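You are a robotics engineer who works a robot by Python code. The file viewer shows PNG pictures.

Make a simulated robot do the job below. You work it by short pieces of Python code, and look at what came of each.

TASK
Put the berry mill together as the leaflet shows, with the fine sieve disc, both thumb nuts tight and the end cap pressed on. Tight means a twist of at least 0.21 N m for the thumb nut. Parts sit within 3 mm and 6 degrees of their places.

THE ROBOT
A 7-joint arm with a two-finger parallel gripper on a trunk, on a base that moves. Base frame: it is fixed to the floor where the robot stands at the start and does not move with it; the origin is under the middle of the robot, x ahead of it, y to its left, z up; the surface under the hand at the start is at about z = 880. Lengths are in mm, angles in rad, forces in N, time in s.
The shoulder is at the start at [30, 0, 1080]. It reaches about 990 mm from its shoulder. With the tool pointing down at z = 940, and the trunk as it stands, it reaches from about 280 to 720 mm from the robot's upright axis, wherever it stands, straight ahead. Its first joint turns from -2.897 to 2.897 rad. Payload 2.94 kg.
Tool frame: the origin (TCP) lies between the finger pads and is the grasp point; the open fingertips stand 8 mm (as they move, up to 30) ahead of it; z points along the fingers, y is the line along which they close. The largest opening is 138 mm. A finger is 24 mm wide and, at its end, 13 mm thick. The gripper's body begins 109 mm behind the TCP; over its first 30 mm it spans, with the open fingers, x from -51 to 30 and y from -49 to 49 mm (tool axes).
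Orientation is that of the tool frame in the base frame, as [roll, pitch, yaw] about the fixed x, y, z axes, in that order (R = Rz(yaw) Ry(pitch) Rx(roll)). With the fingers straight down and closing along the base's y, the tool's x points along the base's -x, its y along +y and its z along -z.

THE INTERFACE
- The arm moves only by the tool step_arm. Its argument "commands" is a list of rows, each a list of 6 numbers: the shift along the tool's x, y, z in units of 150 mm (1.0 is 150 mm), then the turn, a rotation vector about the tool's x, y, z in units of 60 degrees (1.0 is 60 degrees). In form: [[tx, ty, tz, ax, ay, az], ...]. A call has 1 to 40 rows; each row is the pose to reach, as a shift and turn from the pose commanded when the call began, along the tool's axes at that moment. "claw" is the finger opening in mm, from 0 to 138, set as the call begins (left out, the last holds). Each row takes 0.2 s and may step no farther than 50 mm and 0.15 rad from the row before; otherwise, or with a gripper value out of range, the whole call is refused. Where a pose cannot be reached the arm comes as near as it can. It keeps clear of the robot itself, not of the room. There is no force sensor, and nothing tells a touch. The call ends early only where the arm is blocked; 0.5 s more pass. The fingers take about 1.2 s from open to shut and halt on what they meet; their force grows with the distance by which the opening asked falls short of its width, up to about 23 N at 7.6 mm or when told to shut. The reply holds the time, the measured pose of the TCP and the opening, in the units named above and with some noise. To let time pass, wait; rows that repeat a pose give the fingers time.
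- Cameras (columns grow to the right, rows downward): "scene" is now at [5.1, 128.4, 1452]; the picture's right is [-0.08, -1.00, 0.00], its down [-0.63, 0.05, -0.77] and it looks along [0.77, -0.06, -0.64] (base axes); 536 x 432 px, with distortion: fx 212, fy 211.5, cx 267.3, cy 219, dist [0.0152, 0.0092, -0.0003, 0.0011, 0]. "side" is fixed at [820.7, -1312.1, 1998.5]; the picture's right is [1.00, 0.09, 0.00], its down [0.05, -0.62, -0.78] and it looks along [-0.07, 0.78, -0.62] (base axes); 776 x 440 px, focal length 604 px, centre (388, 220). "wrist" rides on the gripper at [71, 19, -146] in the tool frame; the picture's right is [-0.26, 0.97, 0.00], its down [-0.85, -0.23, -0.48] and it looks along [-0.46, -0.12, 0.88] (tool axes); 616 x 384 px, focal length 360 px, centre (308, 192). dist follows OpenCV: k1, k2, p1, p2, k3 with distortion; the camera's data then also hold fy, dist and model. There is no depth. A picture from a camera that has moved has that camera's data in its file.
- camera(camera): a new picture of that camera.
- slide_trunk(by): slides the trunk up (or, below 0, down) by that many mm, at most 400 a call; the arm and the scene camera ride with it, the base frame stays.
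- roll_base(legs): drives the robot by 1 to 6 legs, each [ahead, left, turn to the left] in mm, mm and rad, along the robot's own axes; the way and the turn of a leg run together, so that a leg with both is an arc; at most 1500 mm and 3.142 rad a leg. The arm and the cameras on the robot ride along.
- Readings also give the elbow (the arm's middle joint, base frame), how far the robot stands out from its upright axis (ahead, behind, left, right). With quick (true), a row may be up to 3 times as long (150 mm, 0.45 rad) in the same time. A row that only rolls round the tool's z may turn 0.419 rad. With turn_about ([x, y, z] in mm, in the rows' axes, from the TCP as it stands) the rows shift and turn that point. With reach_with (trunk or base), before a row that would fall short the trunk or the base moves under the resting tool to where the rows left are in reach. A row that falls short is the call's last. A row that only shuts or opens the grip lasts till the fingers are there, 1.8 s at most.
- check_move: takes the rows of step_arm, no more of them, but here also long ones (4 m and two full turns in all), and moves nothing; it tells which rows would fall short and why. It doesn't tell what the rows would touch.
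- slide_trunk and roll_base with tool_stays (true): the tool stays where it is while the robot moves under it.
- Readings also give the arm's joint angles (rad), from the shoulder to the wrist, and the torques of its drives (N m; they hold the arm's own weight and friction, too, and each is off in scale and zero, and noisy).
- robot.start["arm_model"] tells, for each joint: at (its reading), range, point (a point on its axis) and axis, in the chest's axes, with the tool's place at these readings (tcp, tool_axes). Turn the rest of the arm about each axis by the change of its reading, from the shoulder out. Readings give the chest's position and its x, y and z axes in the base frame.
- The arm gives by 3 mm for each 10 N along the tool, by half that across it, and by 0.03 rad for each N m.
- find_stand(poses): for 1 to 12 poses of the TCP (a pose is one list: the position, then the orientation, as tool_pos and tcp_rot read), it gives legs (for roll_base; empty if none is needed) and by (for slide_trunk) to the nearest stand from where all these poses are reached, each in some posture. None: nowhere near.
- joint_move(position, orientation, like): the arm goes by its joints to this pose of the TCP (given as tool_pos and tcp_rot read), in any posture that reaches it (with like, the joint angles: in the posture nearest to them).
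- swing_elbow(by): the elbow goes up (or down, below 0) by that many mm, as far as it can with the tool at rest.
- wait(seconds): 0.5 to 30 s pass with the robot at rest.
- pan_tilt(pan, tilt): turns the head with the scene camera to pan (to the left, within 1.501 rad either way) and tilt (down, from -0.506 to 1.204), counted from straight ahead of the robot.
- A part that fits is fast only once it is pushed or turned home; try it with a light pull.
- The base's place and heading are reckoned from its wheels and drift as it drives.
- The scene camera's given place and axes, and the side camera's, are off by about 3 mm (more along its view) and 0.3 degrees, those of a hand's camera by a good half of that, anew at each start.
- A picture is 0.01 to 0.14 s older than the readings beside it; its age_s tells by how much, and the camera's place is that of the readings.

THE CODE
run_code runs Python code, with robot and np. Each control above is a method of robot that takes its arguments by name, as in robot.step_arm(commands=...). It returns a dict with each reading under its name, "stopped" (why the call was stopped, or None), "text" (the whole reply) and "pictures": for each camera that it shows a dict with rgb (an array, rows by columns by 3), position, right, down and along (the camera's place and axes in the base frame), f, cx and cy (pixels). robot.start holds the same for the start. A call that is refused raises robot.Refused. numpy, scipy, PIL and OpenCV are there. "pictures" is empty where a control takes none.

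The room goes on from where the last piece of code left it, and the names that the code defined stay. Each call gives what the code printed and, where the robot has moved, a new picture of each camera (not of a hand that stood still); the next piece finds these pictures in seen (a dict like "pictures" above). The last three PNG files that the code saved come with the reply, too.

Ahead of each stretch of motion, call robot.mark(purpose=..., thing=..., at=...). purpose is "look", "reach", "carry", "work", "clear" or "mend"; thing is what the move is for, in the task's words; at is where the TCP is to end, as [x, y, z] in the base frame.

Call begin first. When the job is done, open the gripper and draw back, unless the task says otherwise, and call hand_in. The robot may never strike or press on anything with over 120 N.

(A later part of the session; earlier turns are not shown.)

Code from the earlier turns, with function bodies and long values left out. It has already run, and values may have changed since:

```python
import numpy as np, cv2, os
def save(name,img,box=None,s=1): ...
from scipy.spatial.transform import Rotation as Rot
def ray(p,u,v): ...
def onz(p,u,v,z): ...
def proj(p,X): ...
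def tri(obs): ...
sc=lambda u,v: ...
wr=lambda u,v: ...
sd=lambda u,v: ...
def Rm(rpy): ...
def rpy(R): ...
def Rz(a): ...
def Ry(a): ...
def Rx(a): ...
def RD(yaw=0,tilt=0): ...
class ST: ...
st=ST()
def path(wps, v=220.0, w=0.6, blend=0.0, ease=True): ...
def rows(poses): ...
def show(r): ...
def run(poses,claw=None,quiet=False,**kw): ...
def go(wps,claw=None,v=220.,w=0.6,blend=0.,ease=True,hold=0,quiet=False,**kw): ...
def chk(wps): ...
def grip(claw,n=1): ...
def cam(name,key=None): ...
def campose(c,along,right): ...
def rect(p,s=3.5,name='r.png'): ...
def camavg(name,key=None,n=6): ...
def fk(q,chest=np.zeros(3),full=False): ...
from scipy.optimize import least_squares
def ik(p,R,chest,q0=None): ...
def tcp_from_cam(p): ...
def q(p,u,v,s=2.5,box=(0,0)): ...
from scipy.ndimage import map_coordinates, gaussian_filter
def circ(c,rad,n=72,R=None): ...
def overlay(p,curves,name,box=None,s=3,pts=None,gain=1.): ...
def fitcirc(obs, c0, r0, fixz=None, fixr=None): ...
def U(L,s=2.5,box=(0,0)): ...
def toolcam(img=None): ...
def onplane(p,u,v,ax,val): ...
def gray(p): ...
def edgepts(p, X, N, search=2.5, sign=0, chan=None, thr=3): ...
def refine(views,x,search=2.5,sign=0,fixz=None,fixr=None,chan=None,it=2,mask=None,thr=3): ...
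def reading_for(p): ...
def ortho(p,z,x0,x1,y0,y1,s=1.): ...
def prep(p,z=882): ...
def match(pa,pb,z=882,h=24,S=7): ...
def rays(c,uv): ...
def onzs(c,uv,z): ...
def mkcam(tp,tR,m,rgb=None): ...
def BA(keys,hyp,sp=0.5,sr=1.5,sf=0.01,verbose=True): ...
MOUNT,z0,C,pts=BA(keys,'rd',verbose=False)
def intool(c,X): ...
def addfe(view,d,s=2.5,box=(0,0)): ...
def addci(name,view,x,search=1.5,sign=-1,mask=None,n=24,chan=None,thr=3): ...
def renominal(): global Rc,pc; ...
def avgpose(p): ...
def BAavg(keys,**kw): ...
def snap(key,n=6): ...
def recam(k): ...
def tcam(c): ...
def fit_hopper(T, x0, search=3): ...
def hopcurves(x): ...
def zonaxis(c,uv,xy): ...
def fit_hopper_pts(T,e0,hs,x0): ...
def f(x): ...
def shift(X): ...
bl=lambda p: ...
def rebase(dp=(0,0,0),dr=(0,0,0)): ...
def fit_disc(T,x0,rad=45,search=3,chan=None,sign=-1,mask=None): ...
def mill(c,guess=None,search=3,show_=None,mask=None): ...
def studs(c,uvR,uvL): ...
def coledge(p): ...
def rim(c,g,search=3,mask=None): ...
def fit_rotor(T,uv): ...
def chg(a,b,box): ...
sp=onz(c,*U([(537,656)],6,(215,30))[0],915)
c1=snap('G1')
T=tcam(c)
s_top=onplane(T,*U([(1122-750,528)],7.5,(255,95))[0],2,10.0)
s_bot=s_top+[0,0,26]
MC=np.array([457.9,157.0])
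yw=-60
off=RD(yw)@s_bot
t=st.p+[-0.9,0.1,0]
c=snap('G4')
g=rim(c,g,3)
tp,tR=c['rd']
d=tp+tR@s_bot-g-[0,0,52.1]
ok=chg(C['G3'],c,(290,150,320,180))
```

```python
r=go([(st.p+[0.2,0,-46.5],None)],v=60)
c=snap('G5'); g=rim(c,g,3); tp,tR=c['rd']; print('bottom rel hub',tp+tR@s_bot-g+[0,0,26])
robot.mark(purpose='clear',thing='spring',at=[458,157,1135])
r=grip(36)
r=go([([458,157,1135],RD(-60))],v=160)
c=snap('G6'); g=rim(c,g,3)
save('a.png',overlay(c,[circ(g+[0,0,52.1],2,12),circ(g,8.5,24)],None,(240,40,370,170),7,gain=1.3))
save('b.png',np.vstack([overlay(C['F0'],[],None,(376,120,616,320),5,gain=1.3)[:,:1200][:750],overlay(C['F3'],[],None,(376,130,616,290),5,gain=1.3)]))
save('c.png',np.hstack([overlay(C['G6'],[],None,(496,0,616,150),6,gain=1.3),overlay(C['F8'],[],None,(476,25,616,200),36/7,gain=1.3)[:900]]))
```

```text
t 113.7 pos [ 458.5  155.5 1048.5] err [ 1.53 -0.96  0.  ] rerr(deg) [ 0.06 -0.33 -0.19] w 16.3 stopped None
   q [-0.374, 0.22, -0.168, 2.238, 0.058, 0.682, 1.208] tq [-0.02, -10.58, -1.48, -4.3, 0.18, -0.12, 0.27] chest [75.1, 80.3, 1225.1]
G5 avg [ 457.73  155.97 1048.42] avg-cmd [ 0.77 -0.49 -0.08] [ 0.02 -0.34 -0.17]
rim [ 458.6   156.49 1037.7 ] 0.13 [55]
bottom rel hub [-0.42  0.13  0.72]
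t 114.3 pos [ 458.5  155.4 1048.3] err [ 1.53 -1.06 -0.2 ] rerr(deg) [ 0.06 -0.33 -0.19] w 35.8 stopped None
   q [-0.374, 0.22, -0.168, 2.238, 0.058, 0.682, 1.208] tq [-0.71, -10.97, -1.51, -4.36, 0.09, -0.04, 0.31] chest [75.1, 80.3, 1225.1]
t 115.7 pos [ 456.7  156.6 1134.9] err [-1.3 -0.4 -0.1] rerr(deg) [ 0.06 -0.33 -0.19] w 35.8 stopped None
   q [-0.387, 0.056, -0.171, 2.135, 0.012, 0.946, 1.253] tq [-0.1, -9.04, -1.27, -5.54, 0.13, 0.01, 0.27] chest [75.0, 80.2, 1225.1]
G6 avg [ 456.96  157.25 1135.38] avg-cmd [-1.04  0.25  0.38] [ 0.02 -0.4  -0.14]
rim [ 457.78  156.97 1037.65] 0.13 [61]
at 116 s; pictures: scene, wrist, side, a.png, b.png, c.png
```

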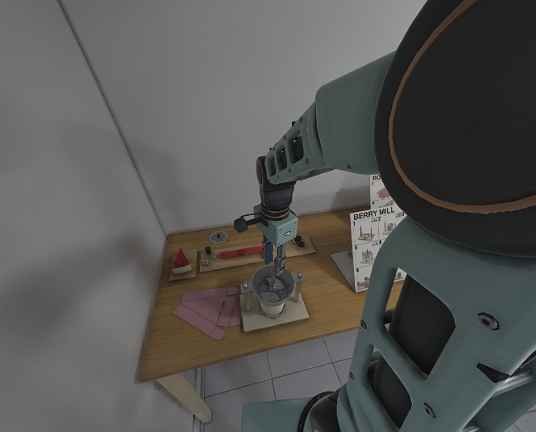

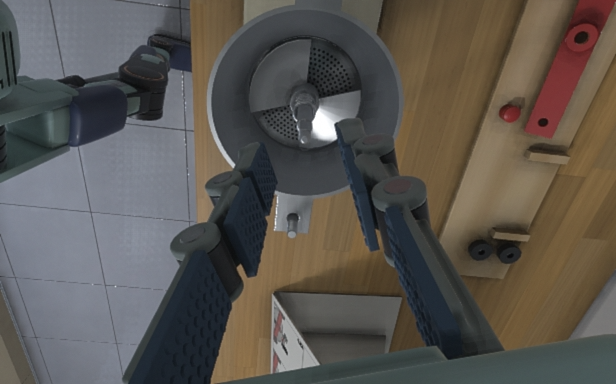

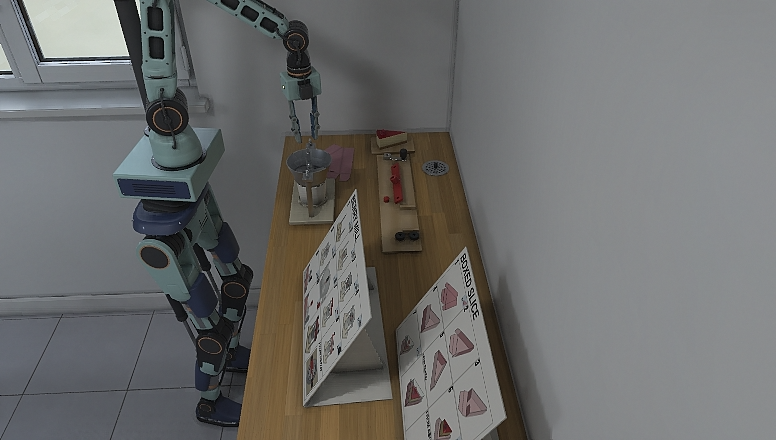

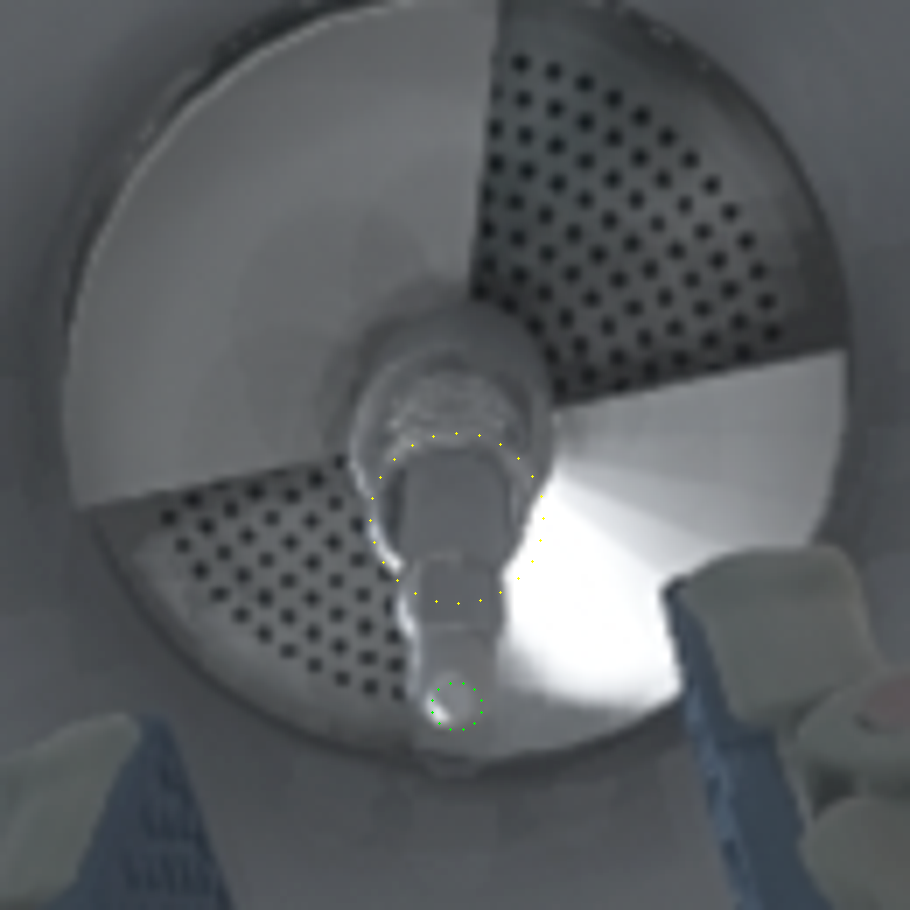

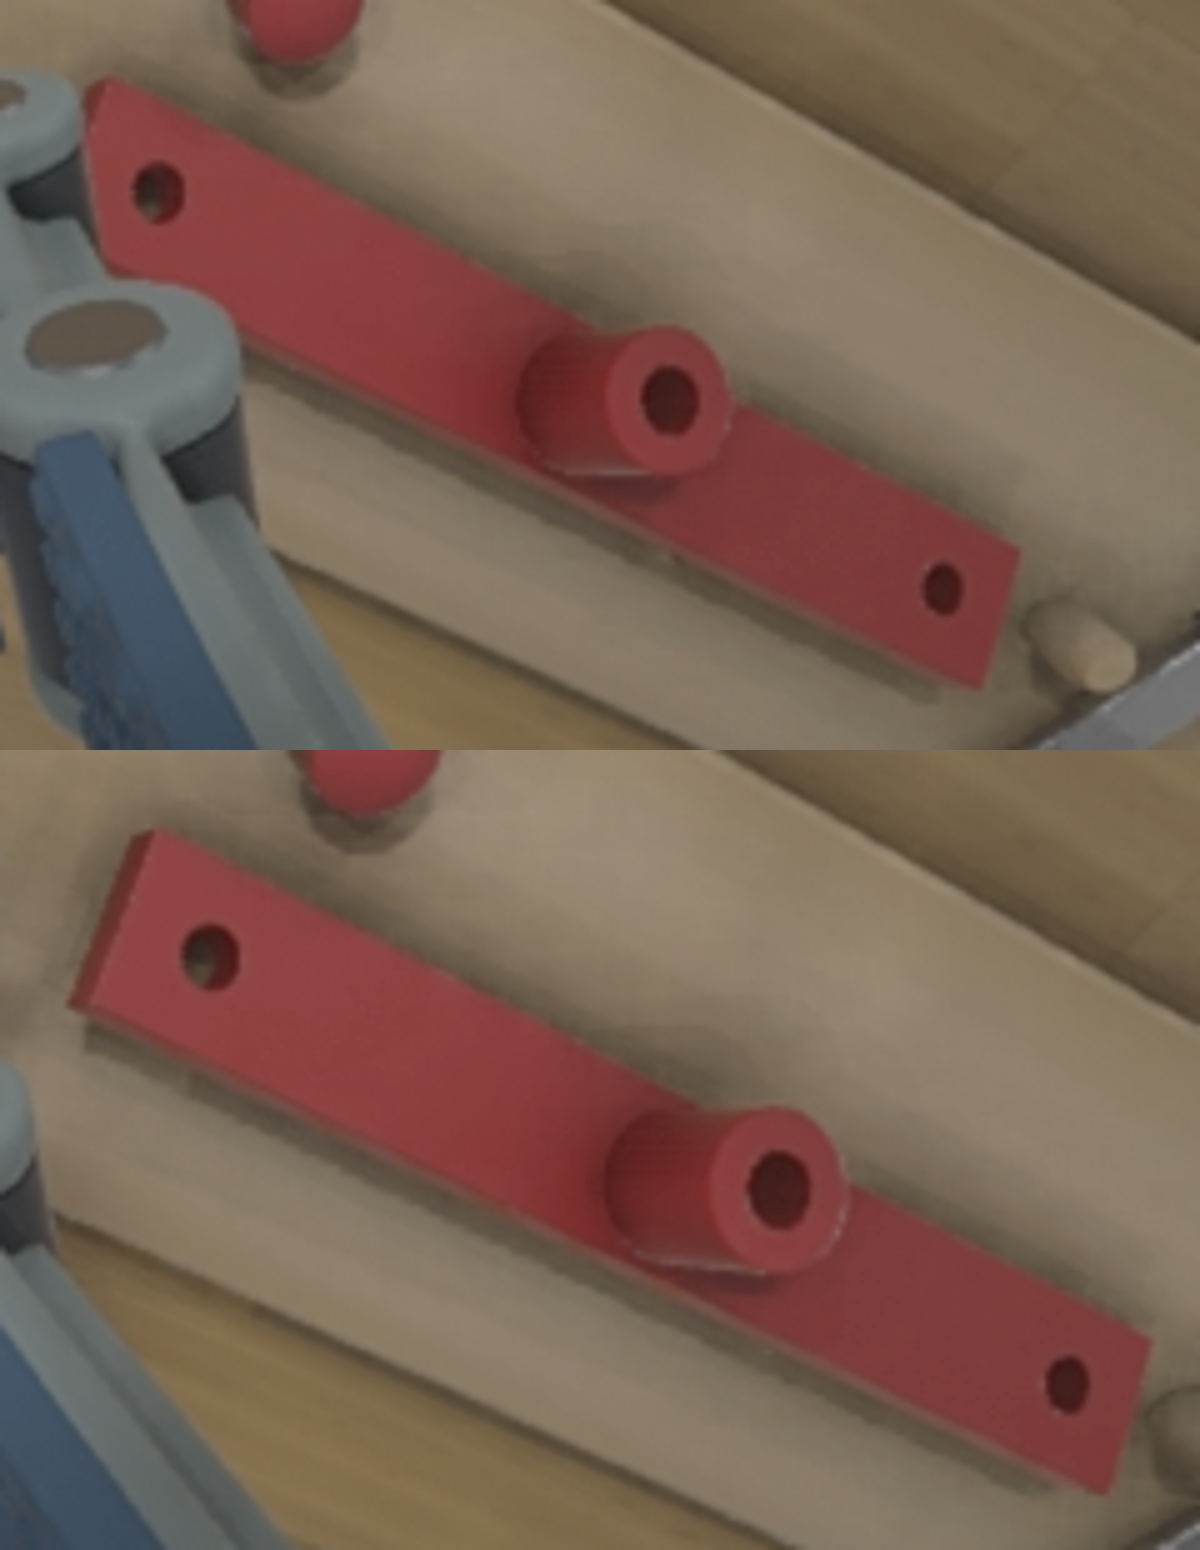

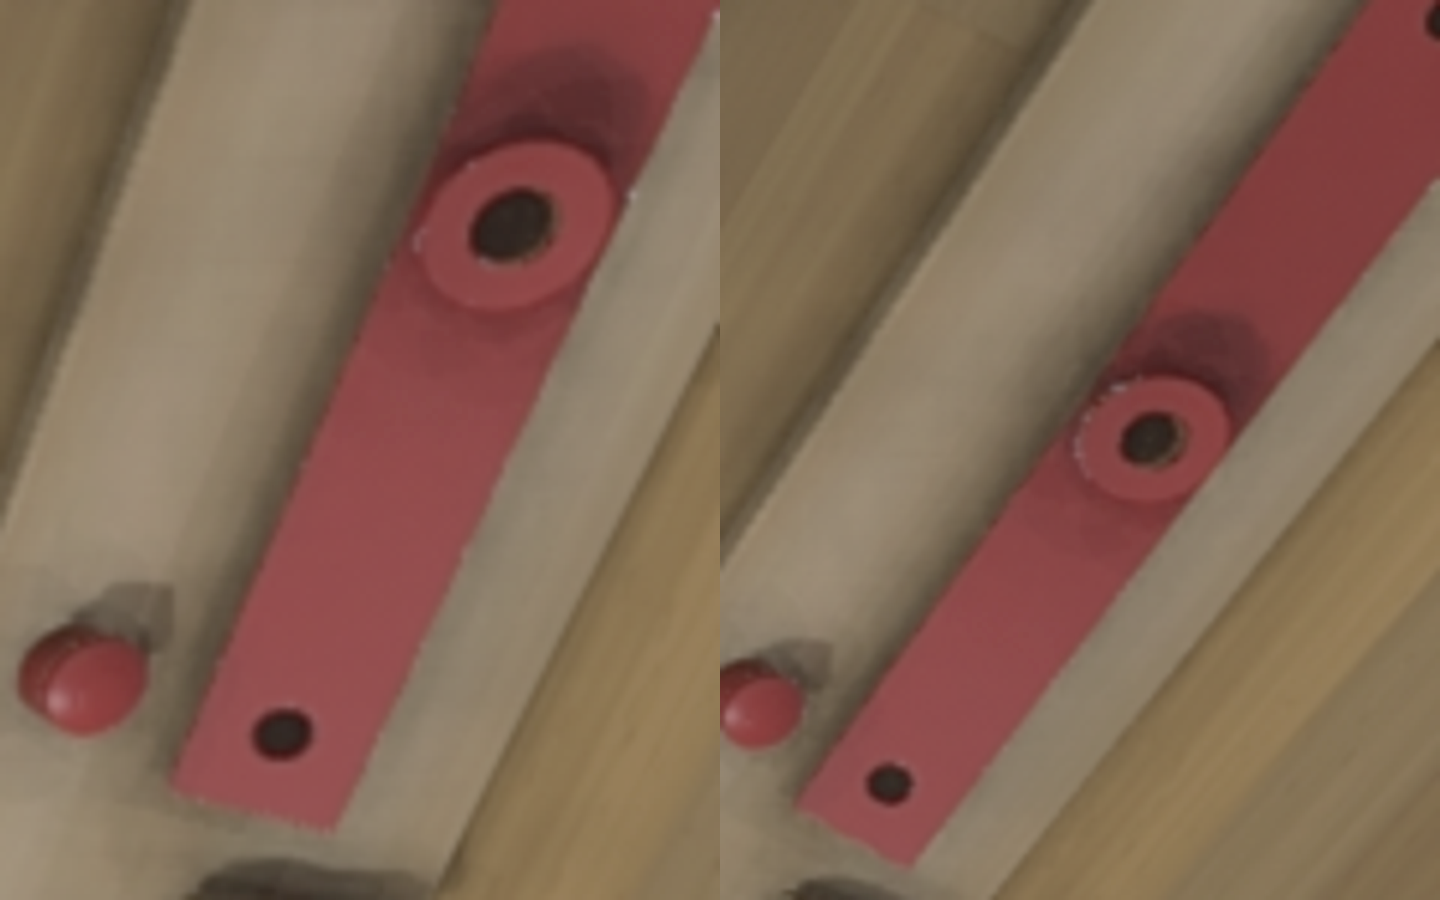

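```python
BO={'F0':dict(zip(['hR','hL','boss','cRn','cLn','cLf'],U([(159,192),(943,588),(669,400),(113,77),(1020,549),(982,691)],5,(376,120)))),
'F3':dict(zip(['hR','hL','boss','cRn','cRf','cLn','cLf'],U([(211,957-750),(1068,1385-750),(779,1189-750),(159,828-750),(88,1008-750),(1153,1340-750),(1108,1496-750)],5,(376,130)))),
'G6':dict(zip(['hR','boss','cRn','cRf'],U([(283,734),(516,226),(172,788),(337,833)],6,(496,0)))),
'F8':dict(zip(['hR','boss','cRn','cRf'],U([(889-720,783),(1154-720,439),(797-720,805),(912-720,869)],36/7,(476,25)))),
'E8':dict(zip(['hR','hL','cRn','cLn','cLf'],U([(883,863),(1297,792),(845,835),(1327,748),(1342,819)])))}
def bpts(L,W,h): return {'hR':[-85,0,0],'hL':[85,0,0],'boss':[0,0,h],'cRn':[-L,W,0],'cRf':[-L,-W,0],'cLn':[L,W,0],'cLf':[L,-W,0]}
def fb(x):
    R=Rot.from_euler('xyz',x[3:6],degrees=True).as_matrix(); B=bpts(*x[6:9]); res=[]
    for i,(k,d) in enumerate(BO.items()):
        o=x[9+3*i:12+3*i]; res+=list(o/0.8)
        for n,uv in d.items(): res+=list((proj(C[k],x[:3]+o+R@B[n])[0]-uv)/0.4)
    return np.array(res)
s=least_squares(fb,np.r_[707,259,903,-25,0,97,100,14,22,np.zeros(15)],loss='soft_l1'); xb=s.x; print(xb[:9],xb[9:].reshape(-1,3),np.std(s.fun))
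Rb=Rot.from_euler('xyz',xb[3:6],degrees=True).as_matrix(); print(Rb)
for n,v in bpts(*xb[6:9]).items(): print(n,xb[:3]+Rb@v)
def bcurves(p,R,L=100,W=14,h=22,rb=12,t=8):
    seg=lambda a,b:np.linspace(a,b,25)
    loc=[np.vstack([seg([-L,W,0],[L,W,0]),seg([-L,-W,0],[L,-W,0]),seg([L,-W,0],[L,W,0])[::4],seg([-L,-W,0],[-L,W,0])[::4],seg([-L,-W,-t],[-L,W,-t])[::4]]),circ([0,0,h],rb,30),np.vstack([circ([85,0,0],4.8,14),circ([-85,0,0],4.8,14),circ([0,0,h],5.5,14)]),circ([0,0,0],rb,30)]
    return [a@R.T+p for a in loc]
save('a.png',overlay(C['F3'],bcurves(xb[:3]+xb[12:15],Rb,*xb[6:9]),None,(376,130,616,290),6,gain=1.3))
```

```text
[706.64 258.99 905.1  -34.03  -0.12  97.67  99.34  13.85  20.18] [[-0.41  0.02 -0.35]
 [ 0.42 -0.29  0.36]
 [ 0.21  0.14  0.15]
 [-0.2  -0.1  -0.25]
 [-0.02  0.22  0.07]] 0.7085282634610872
[[-0.13 -0.82 -0.55]
 [ 0.99 -0.11 -0.08]
 [ 0.   -0.56  0.83]]
hR [718.   174.75 904.92]
hL [695.29 343.23 905.27]
boss [695.46 257.45 921.82]
cRn [708.53 159.03 897.14]
cRf [731.29 162.06 912.64]
cLn [682.   355.92 897.55]
cLf [704.76 358.96 913.05]
at 116 s; pictures: a.png
```

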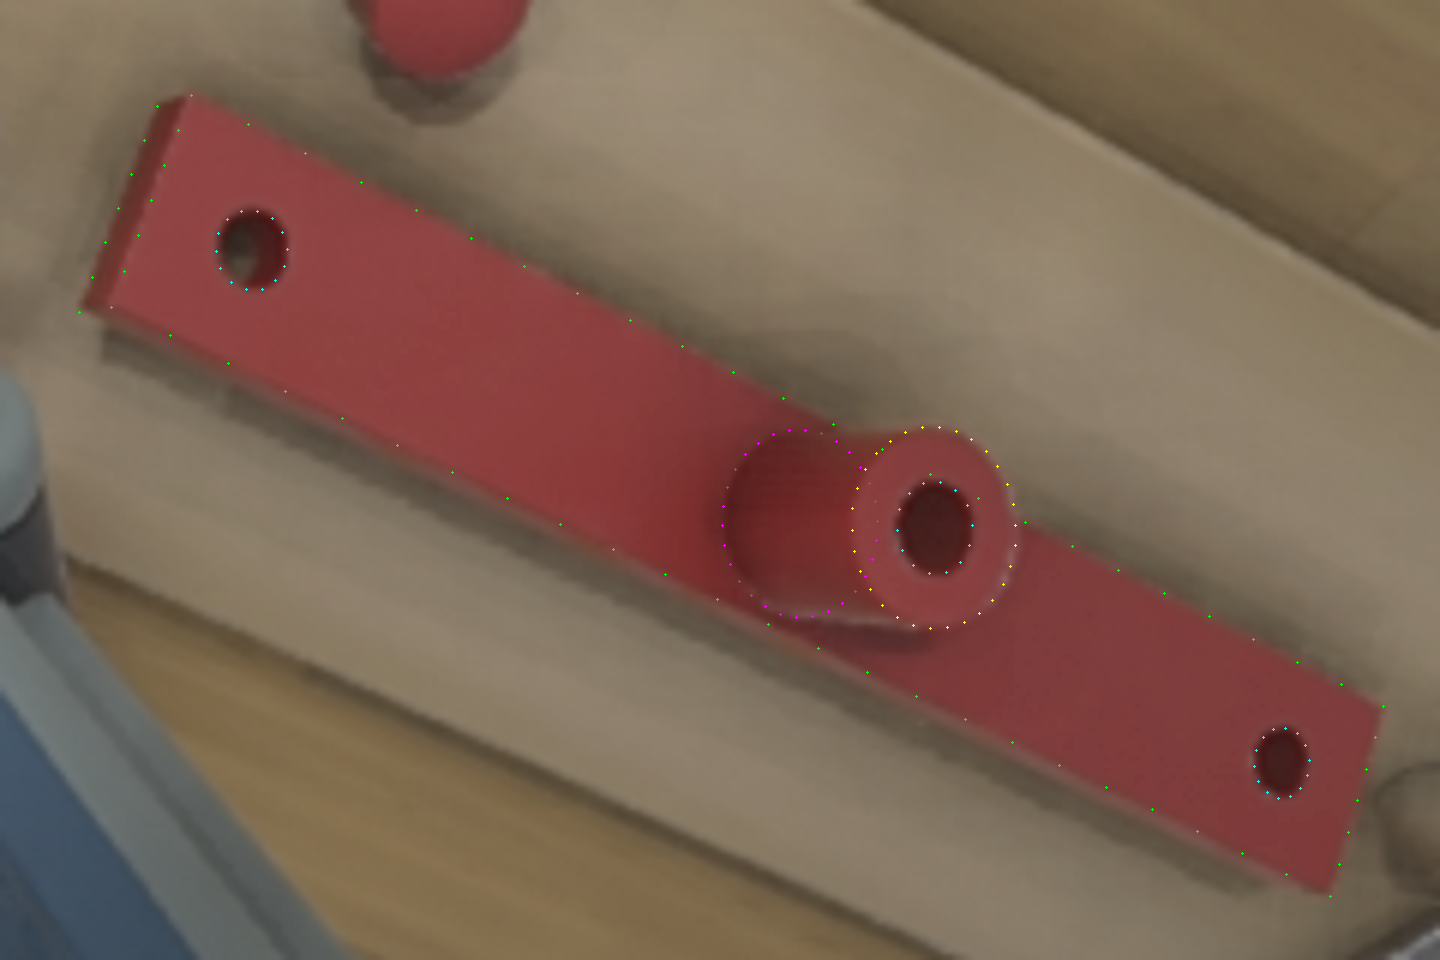

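```python
rebase((0,0,0),(0.05,-0.1,-0.1))
Rg=np.stack([Rb[:,1],Rb[:,0],-Rb[:,2]],1); print(np.linalg.det(Rg),np.degrees(rpy(Rg)))
pg=xb[:3]+32*Rb[:,2]; ph=pg+30*Rb[:,2]; print(pg,ph)
robot.mark(purpose='reach',thing='bridge',at=list(map(float,pg)))
wps=[([560,205,1135],RD(-33,8)),([660,255,1060],RD(-2,24)),(ph,Rg)]
for p_,R_ in path(wps,200,0.6,0.25)[::2]: print(p_,p_+R_@[97,20,-165],p_+R_@[85,20,-137])
chk(wps+[(pg,Rg)])
```

```text
0.9999999999999994 [ 179.86   34.03 -172.41]
[688.9  256.54 931.62] [672.27 254.25 956.48]
[ 465.44  160.5  1135.  ] [ 429.76  254.51 1299.08] [ 436.34  244.14 1271.21]
[ 510.03  181.48 1135.  ] [ 448.42  272.73 1292.84] [ 458.25  262.81 1265.77]
[ 555.63  203.12 1130.61] [ 467.07  285.31 1280.4 ] [ 480.33  276.65 1254.38]
[ 595.19  222.59 1108.61] [ 478.51  288.99 1246.49] [ 495.58  282.52 1222.1 ]
[ 632.66  241.33 1080.51] [ 491.53  285.83 1203.54] [ 511.97  282.4  1181.21]
[ 660.28  253.41 1036.13] [ 500.78  274.01 1141.81] [ 523.86  273.95 1121.93]
[670.86 254.34 968.38] [ 498.69  254.37 1054.36] [ 523.8   257.32 1037.36]
every row is in reach
at 116 s; pictures: scene, wrist, side
```

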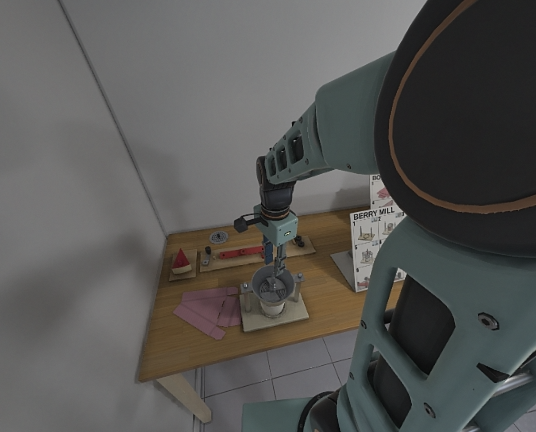

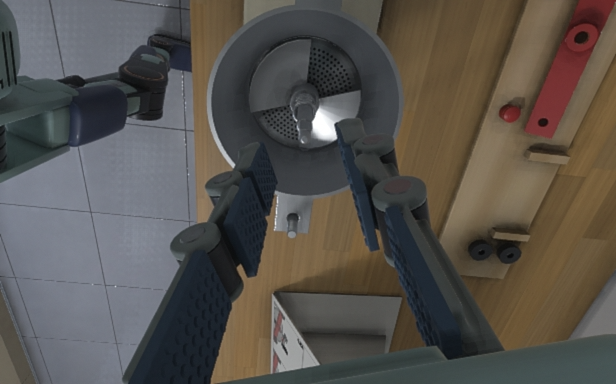

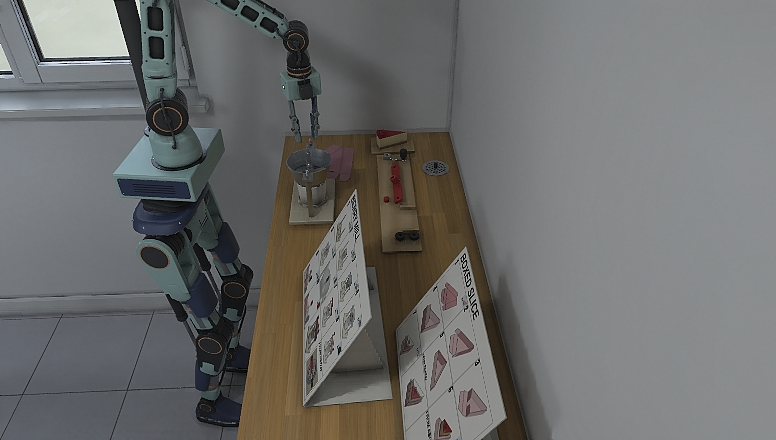

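```python
ch=np.array(st.last['chest position'])
for tl in [34,22,17]:
    mis=34-tl; Rt=Rg@Ry(-mis) if (Rg@Ry(-mis))[2,2]<Rg[2,2]+1e-9 else Rg@Ry(mis)
    tipc=xb[:3]+(2+12*np.sin(np.radians(mis)))*Rb[:,2]; pt=tipc-29*Rt[:,2]
    print(tl,Rt[:,2],pt,ik(pt,Rt,ch)[0],ik(pt-30*Rt[:,2],Rt,ch)[0],'mill',ik(np.array([465,157,1085.]),RD(7.7,-mis),ch)[0],ik(np.array([465,157,1150.]),RD(7.7,-mis),ch)[0])
```

```text
34 [ 0.55  0.08 -0.83] [689.46 256.62 930.79] [-0.34  0.78 -0.    1.91  0.72 -0.18 -0.53] [-0.35  0.7  -0.    1.98  0.79 -0.17 -0.6 ] mill [-0.21  0.16 -0.    2.17  0.    0.81  0.08] [-0.21  0.06 -0.    2.08  0.    1.    0.08]
22 [ 0.37  0.05 -0.93] [693.38 257.14 935.7 ] [-0.32  0.8  -0.    1.72 -0.28  0.25  0.44] [-0.33  0.72 -0.    1.77 -0.25  0.28  0.42] mill [-0.2   0.3  -0.    1.99  0.02  1.05  0.06] [-0.2   0.21 -0.    1.91  0.01  1.23  0.06]
17 [ 0.29  0.04 -0.96] [695.18 257.38 937.39] [-0.31  0.82 -0.    1.62 -0.13  0.4   0.29] [-0.32  0.75 -0.    1.66 -0.12  0.44  0.29] mill [-0.2   0.37 -0.    1.92  0.02  1.15  0.05] [-0.2   0.27 -0.    1.84  0.02  1.32  0.06]
at 116 s; pictures: none, as the robot has not moved
```

```python
mis=15; Rt=Rg@Ry(-mis) if (Rg@Ry(-mis))[2,2]<Rg[2,2] else Rg@Ry(mis)
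def bgrasp(pb,Rb_):
    mid=pb+12.5*Rb_[:,2]; return mid-21.2*Rt[:,2]
pg=bgrasp(xb[:3],Rb); ph=pg+32*Rb[:,2]; print(Rt[:,2],pg,ph,[((pg+Rt@[sx,0,29]-xb[:3])@Rb[:,2]).round(1) for sx in (-12,12)])
robot.mark(purpose='reach',thing='bridge',at=list(map(float,pg)))
r=go([([560,205,1132],RD(-33,5)),([655,250,1050],RD(-2,15)),(ph,Rt)],claw=44,v=[200,200,150],blend=0.25)
c=snap('H0')
overlay(c,bcurves(xb[:3],Rb,*xb[6:9]),'a.png',(90,30,520,260),3.5,gain=1.3);
```

```text
[ 0.32  0.05 -0.95] [692.87 257.07 935.5 ] [675.13 254.62 962.02] [np.float64(1.9), np.float64(8.1)]
t 118.9 pos [675.1 255.  962.3] err [-0.03  0.38  0.28] rerr(deg) [ 0.19 -0.02  0.03] w 43.7 stopped None
   q [-0.309, 0.726, 0.03, 1.744, -0.22, 0.353, 0.38] tq [-0.33, -19.19, -0.8, -4.69, 0.09, -0.41, 0.28] chest [75.0, 80.2, 1225.1]
H0 avg [674.68 255.6  961.9 ] avg-cmd [-0.45  0.98 -0.12] [0.22 0.04 0.02]
at 119 s; pictures: scene, wrist, side, a.png
```

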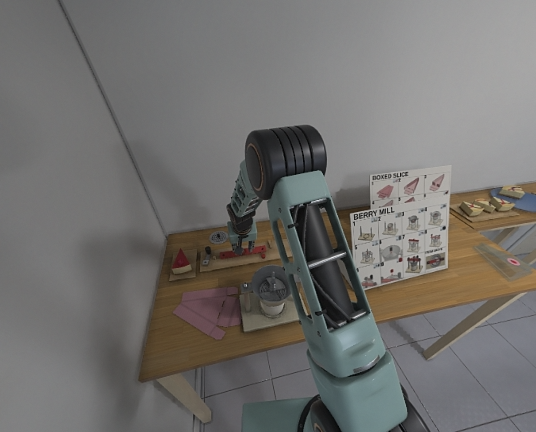

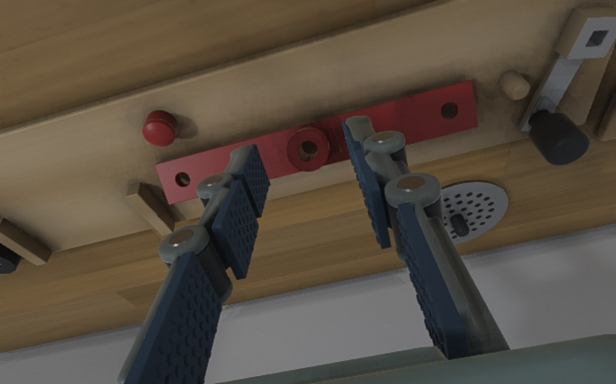

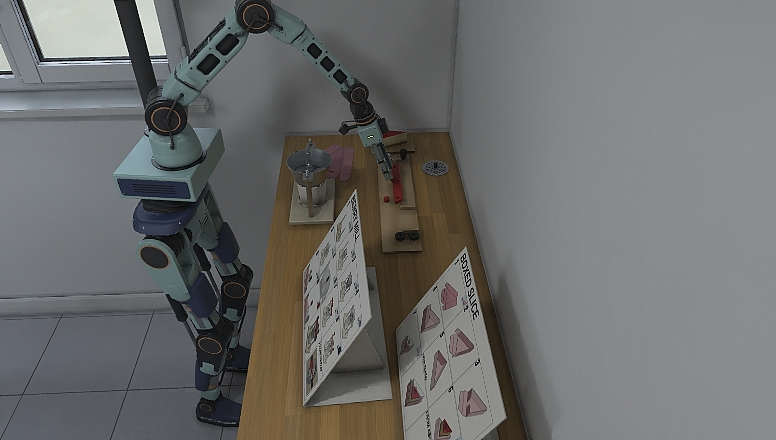

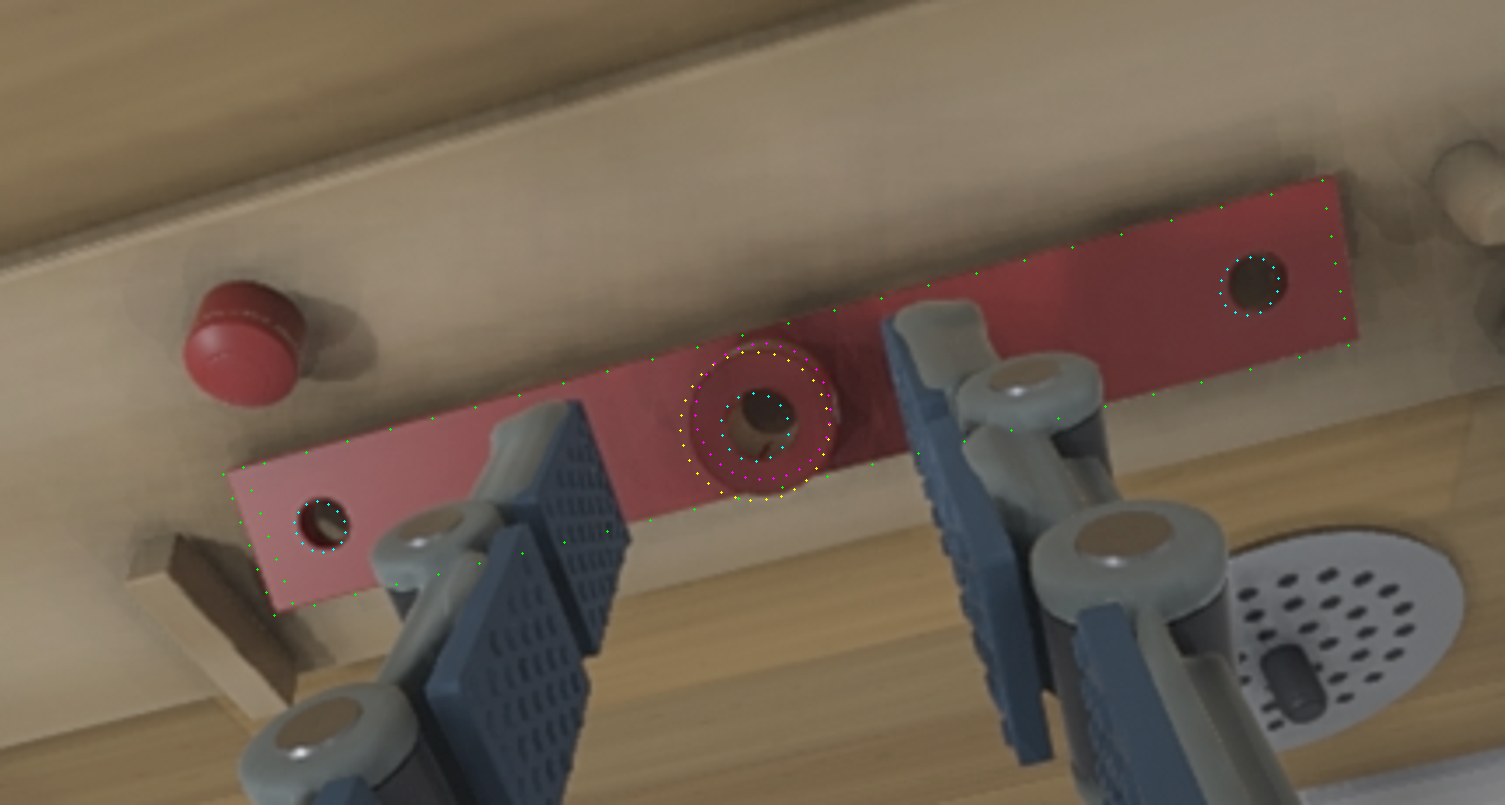

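```python
red=lambda p:p['rgb'][...,0].astype(float)-p['rgb'][...,1]
def model_edges(c,Xl,Nl,Tl,p,R,chan,sign,search,thr=2):
    g=gaussian_filter(chan,0.6); X=Xl@R.T+p; uv=proj(c,X); tg=proj(c,X+0.1*Tl@R.T)-uv; nn=np.stack([tg[:,1],-tg[:,0]],1); nn/=np.linalg.norm(nn,axis=1)[:,None]
    nn*=np.sign((nn*(proj(c,X+0.1*Nl@R.T)-uv)).sum(1))[:,None]; s=np.arange(-search,search+.01,0.1); out=[]
    for i,(a,b) in enumerate(zip(uv,nn)):
        if not(3<a[0]<612 and 3<a[1]<380): continue
        pr=lambda d: map_coordinates(g,[a[1]+(s+d)*b[1],a[0]+(s+d)*b[0]],order=3,prefilter=False)
        d=pr(.5)-pr(-.5); d=np.abs(d) if sign==0 else d*sign; j=d.argmax()
        if d[j]>thr and 0<j<len(s)-1: out.append((Xl[i],a+s[j]*b,b))
    return out
def mcirc(cn,rad,n):
    X=circ(cn,rad,n); N=(X-cn)/rad; return X,N,np.stack([-N[:,1],N[:,0],0*N[:,0]],1)
def mseg(a,b,N,n):
    a,b=np.array(a,float),np.array(b,float); return np.linspace(a,b,n),np.tile(np.array(N,float),(n,1)),np.tile((b-a)/np.linalg.norm(b-a),(n,1))
def fit_model(c,parts,p,R,searches=(4,2,1.5,1.2),prior=None,occl=None,verbose=True):
    p=np.array(p,float); R=R.copy(); p0_,R0_=p.copy(),R.copy()
    for se in searches:
        E=[];cnt=[]
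        for (X,N,Tn),chan,sign in parts:
            e=model_edges(c,X,N,Tn,p,R,chan(c),sign,se)
            if occl: e=[a for a in e if not occl(a[1])]
            E+=e; cnt.append(len(e))
        Xl=np.array([e[0] for e in E]); uv=np.array([e[1] for e in E]); nn=np.array([e[2] for e in E])
        def f(x):
            Rn=R@Rot.from_rotvec(x[3:]/100).as_matrix(); res=((proj(c,Xl@Rn.T+p+x[:3])-uv)*nn).sum(1)
            if prior is not None: res=np.r_[res,0.3*np.r_[p+x[:3]-p0_,np.degrees(Rot.from_matrix(R0_.T@Rn).as_rotvec())]/np.array(prior)]
            return res
        s=least_squares(f,np.zeros(6),loss='cauchy',f_scale=0.35 if se<3 else 1.0); p=p+s.x[:3]; R=R@Rot.from_rotvec(s.x[3:]/100).as_matrix()
    if verbose: print('fit p',p,'euler',np.degrees(rpy(R)),cnt,'mad',np.median(abs(s.fun)).round(2))
    return p,R
rch=lambda p:p['rgb'][...,0].astype(float)
BP=[(mseg([-97,14,0],[97,14,0],[0,1,0],50),red,-1),(mseg([-97,-14,0],[97,-14,0],[0,-1,0],50),red,-1),(mseg([100,-12,0],[100,12,0],[1,0,0],8),red,-1),(mseg([-100,-12,0],[-100,12,0],[-1,0,0],8),red,-1),
(mcirc(np.array([85.,0,0]),4.8,20),rch,1),(mcirc(np.array([-85.,0,0]),4.8,20),rch,1),(mcirc(np.array([0,0,20.]),5.5,30),red,1)]
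pb,Rb2=fit_model(c,BP,xb[:3]+[0,1.2,0],Rb)
pg=bgrasp(pb,Rb2); print(pg)
r=go([(pg+[0.3,-0.6,0],Rt)],v=70)
c=snap('H1'); pb1,Rb1=fit_model(c,BP,pb,Rb2); print(intool(c,pb1))
overlay(c,bcurves(pb1,Rb1,100,14,20),'a.png',(90,30,520,260),3.5,gain=1.3);
```

```text
fit p [705.86 260.25 905.15] euler [-32.91   0.02  97.51] [50, 29, 8, 8, 20, 20, 30] mad 0.11
[692.28 258.41 935.68]
t 120.0 pos [693.  257.8 935. ] err [ 0.42 -0.01 -0.68] rerr(deg) [0.17 0.15 0.08] w 43.7 stopped None
   q [-0.305, 0.813, 0.028, 1.665, -0.22, 0.344, 0.375] tq [-1.3, -19.36, -1.29, -4.53, -0.07, -0.49, 0.33] chest [75.1, 80.3, 1225.1]
H1 avg [692.89 257.73 935.27] avg-cmd [ 0.31 -0.07 -0.42] [ 0.19  0.05 -0.01]
fit p [705.89 259.05 904.85] euler [-32.99   0.04  97.52] [50, 26, 8, 8, 20, 20, 30] mad 0.11
[-2.44 -0.6  33.01]
at 120 s; pictures: scene, wrist, side, a.png
```

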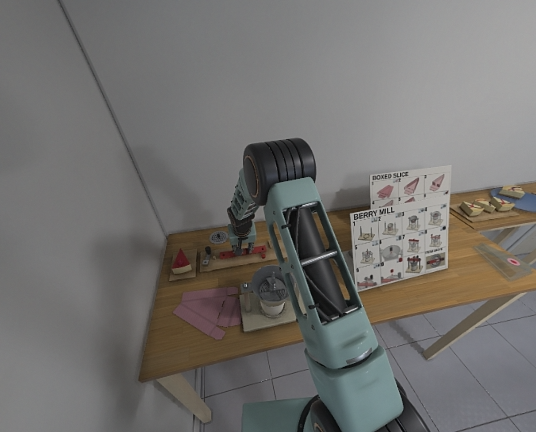

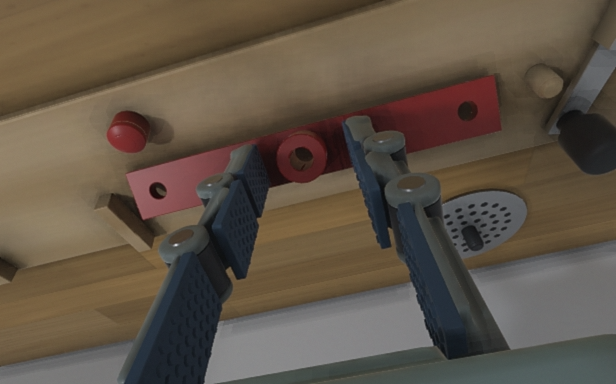

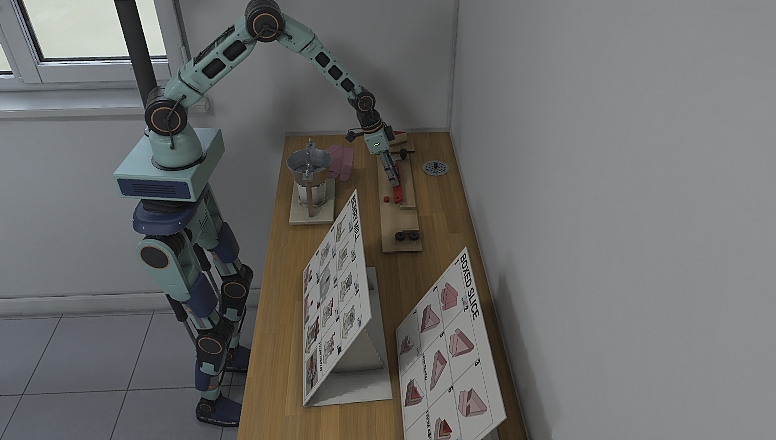

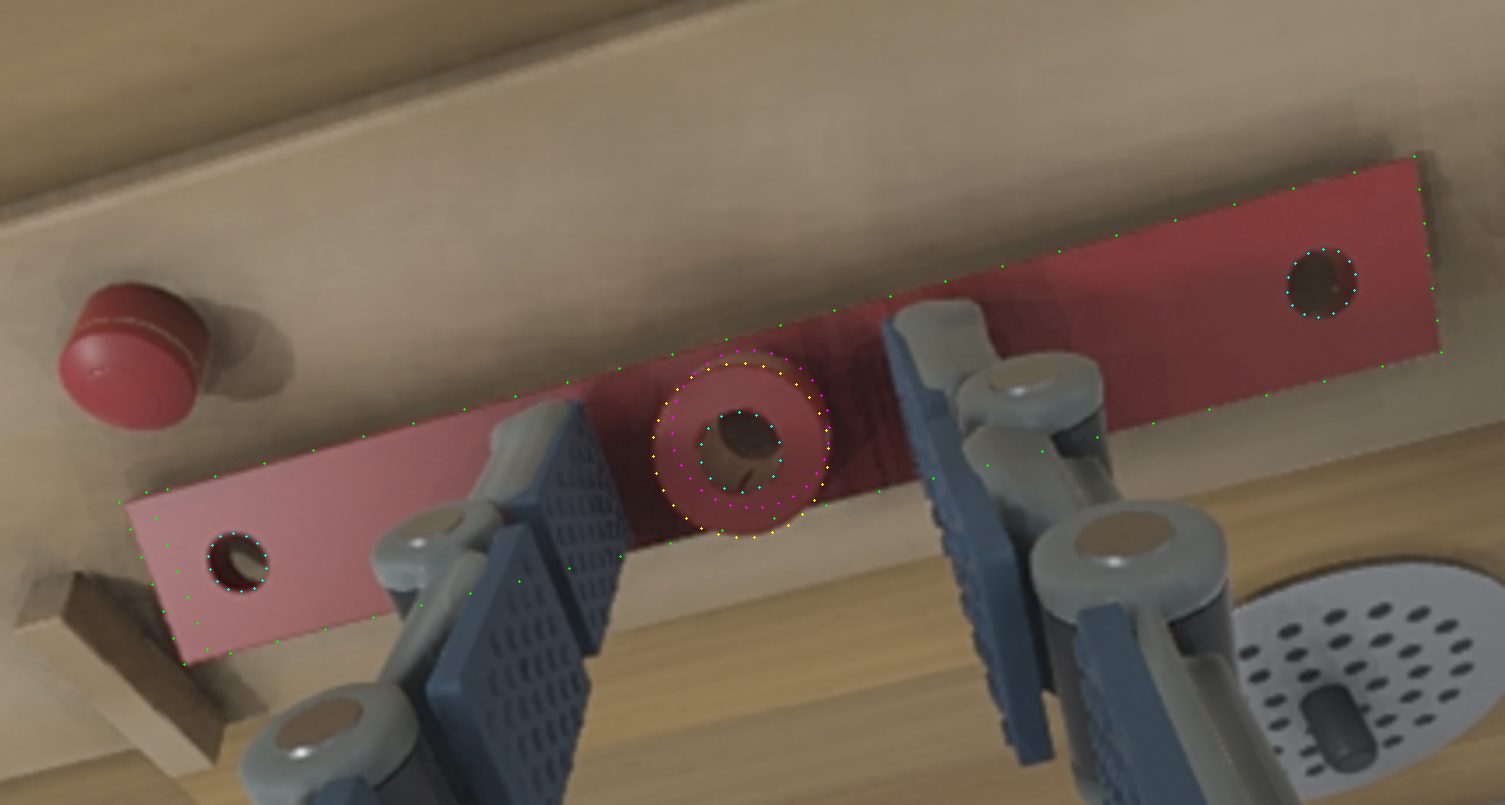

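```python
tp,tR=c['rd']; pbt,Rbt=intool(c,pb1),tR.T@Rb1; print(pbt,np.degrees(rpy(Rbt)))
r=grip(0)
robot.mark(purpose='carry',thing='bridge',at=[465,157,1080])
r=go([(st.p+[-10,-1.3,28],None)],v=70)
c=snap('H2'); T=tcam(c); pbt,Rbt=fit_model(T,BP,pbt,Rbt,(6,3,1.5,1.2))
overlay(T,bcurves(pbt,Rbt,100,14,20),'a.png',(90,30,520,260),3.5,gain=1.3)
D4=camavg('side','D4',10); save('b.png',D4['rgb'],(365,150,425,220),14)
```

```text
[-2.44 -0.6  33.01] [166.02  -0.38  90.03]
t 120.8 pos [692.8 257.8 934.9] err [ 0.22 -0.01 -0.78] rerr(deg) [0.17 0.15 0.08] w 24.1 stopped None
   q [-0.305, 0.813, 0.026, 1.667, -0.22, 0.342, 0.377] tq [-0.73, -19.55, -1.08, -4.86, 0.0, -0.39, 0.31] chest [75.1, 80.3, 1225.1]
t 122.1 pos [683.9 256.6 963.3] err [ 1.32  0.09 -0.38] rerr(deg) [0.17 0.15 0.08] w 24.1 stopped None
   q [-0.304, 0.738, 0.033, 1.71, -0.215, 0.374, 0.374] tq [-0.45, -19.27, -0.93, -5.28, -0.03, -0.42, 0.29] chest [75.1, 80.3, 1225.1]
H2 avg [683.24 256.57 963.52] avg-cmd [ 0.66  0.06 -0.16] [0.17 0.07 0.05]
fit p [-2.5   0.38 33.22] euler [165.91  -0.52  90.02] [50, 27, 8, 8, 19, 20, 14] mad 0.19
at 122 s; pictures: scene, wrist, side, a.png, b.png
```

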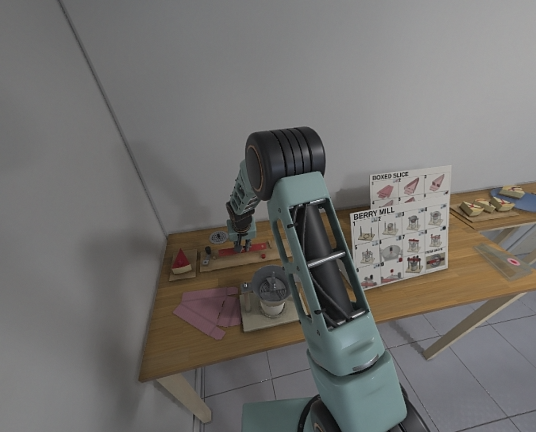

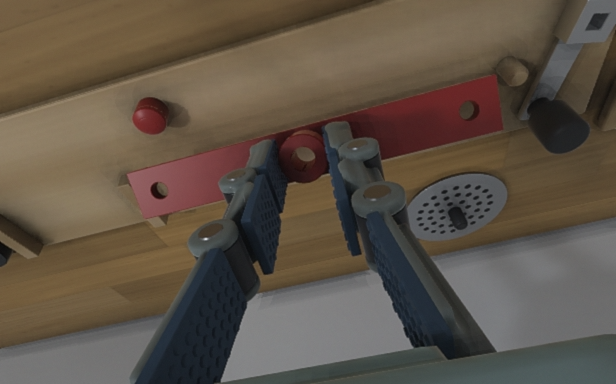

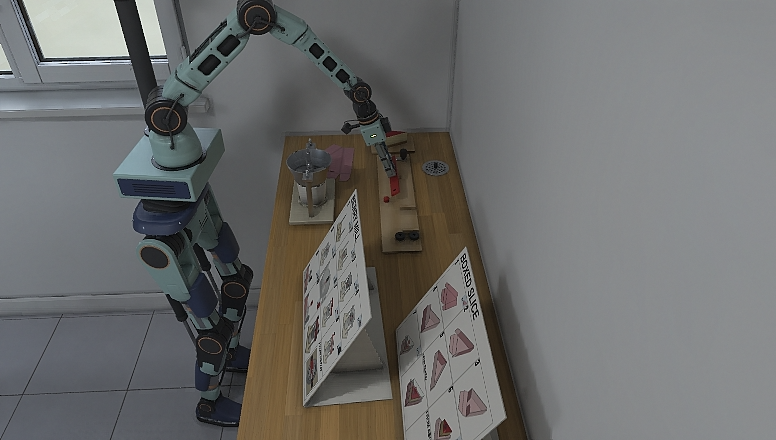

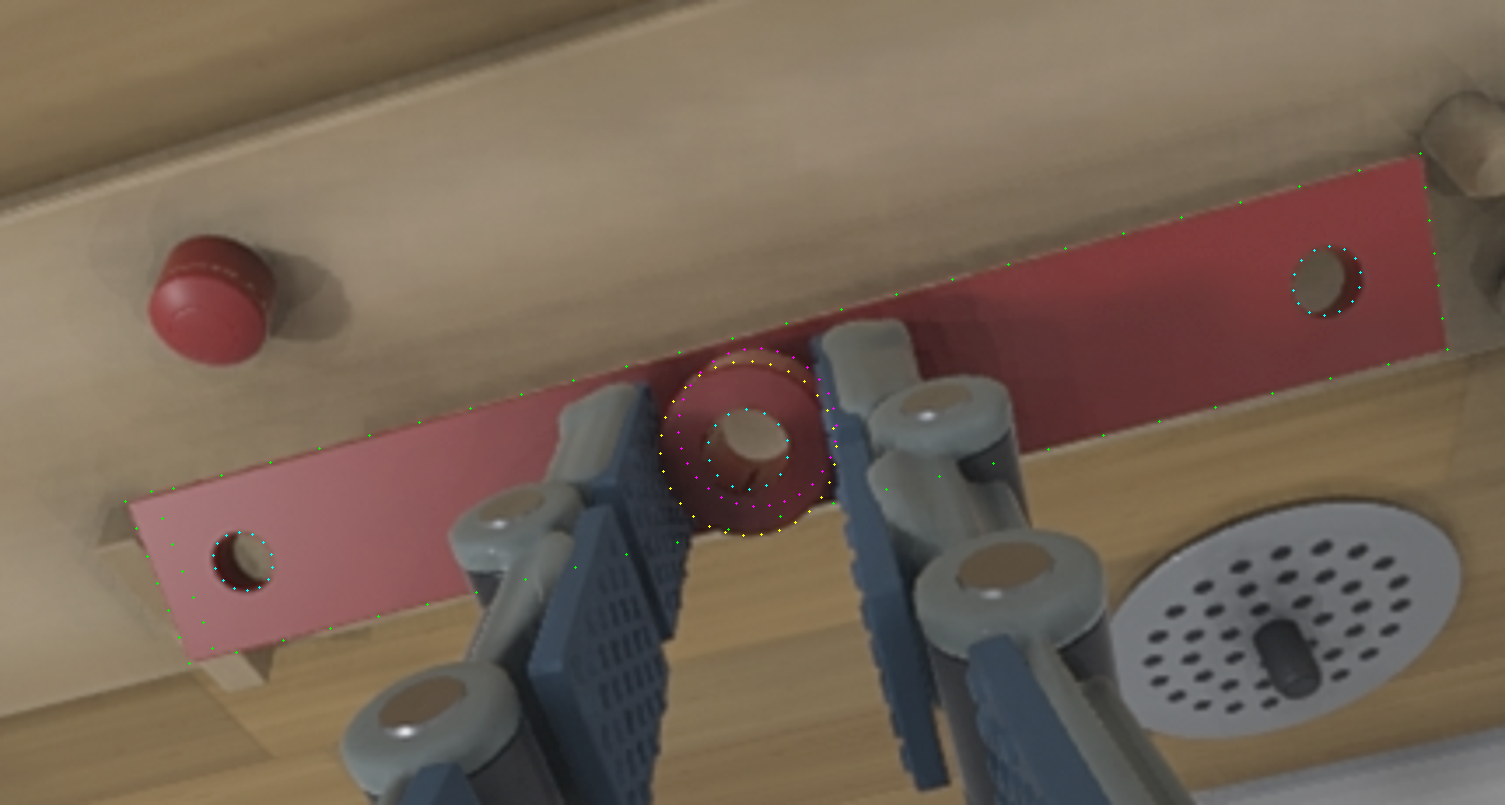

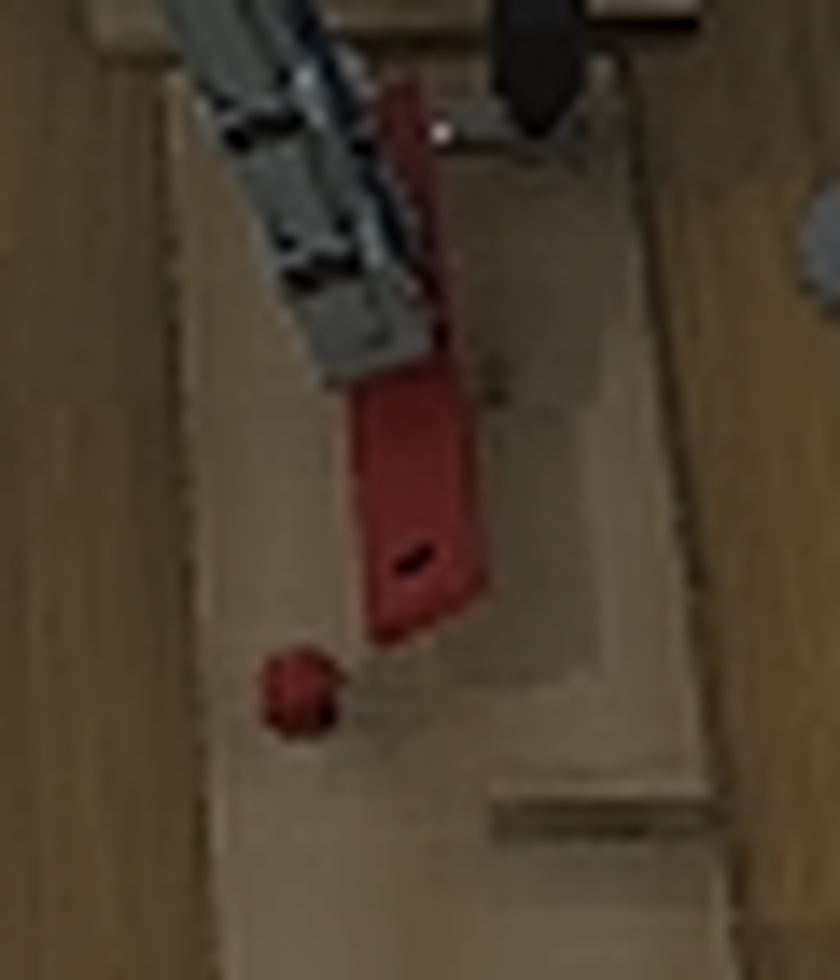

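```python
def tool_for(pw,Rw,pt,Rt_):
    R=Rw@Rt_.T; return np.array(pw,float)-R@pt,R
PA=97.75
pT,RT=tool_for([457.8,157,1104],Rz(PA),pbt,Rbt); print(pT,np.degrees(rpy(RT)),RT[:,2])
rebase((0,0,0),(0.1,0.03,0.03))
r=go([([668,250,1060],RD(7.6,12)),([580,208,1150],RD(7.7,-2)),(pT+[20,10,22],RT),(pT,RT)],v=[160,190,180,90],blend=0.22)
c=snap('H3'); T=tcam(c); pbt,Rbt=fit_model(T,BP,pbt,Rbt,(3,1.5,1.2),prior=[9,9,9,1,9,9]); tp,tR=c['rd']
g=rim(c,[457.8,157,1037.8],4)
pw,Rw=tp+tR@pbt,tR@Rbt; print('bridge rel rim',pw-g,np.degrees(rpy(Rw)))
axv=np.array([np.cos(np.radians(PA)),np.sin(np.radians(PA)),0])
overlay(c,[circ(g,67.02),circ(g+[0,0,52.1],2,12),circ(g+85*axv+[0,0,21.3],2.8,12),circ(g-85*axv+[0,0,21.3],2.8,12)]+bcurves(pw,Rw,100,14,20)[2:3],'a.png',(90,10,520,260),3.5,gain=1.3);
```

```text
[ 463.5   157.08 1136.83] [ 179.47  -14.09 -172.23] [-0.24 -0.02 -0.97]
t 125.0 pos [ 463.9  156.4 1136.5] err [ 0.4  -0.68 -0.33] rerr(deg) [-0.04  0.05  0.18] w 24.1 stopped None
   q [-0.086, 0.253, 0.134, 1.906, -0.007, 1.229, 0.079] tq [-1.43, -12.91, -0.58, -5.41, 0.2, 0.29, 0.33] chest [75.1, 80.2, 1225.1]
H3 avg [ 464.41  156.33 1136.35] avg-cmd [ 0.9  -0.75 -0.48] [-0.01 -0.04  0.23]
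fit p [-2.47 -0.06 33.29] euler [165.84  -0.07  89.85] [50, 30, 8, 8, 20, 12, 26] mad 0.19
rim [ 458.88  156.7  1037.63] 0.12 [54]
bridge rel rim [-0.14 -0.93 65.83] [-0.11 -0.47 98.03]
at 125 s; pictures: scene, wrist, side, a.png
```

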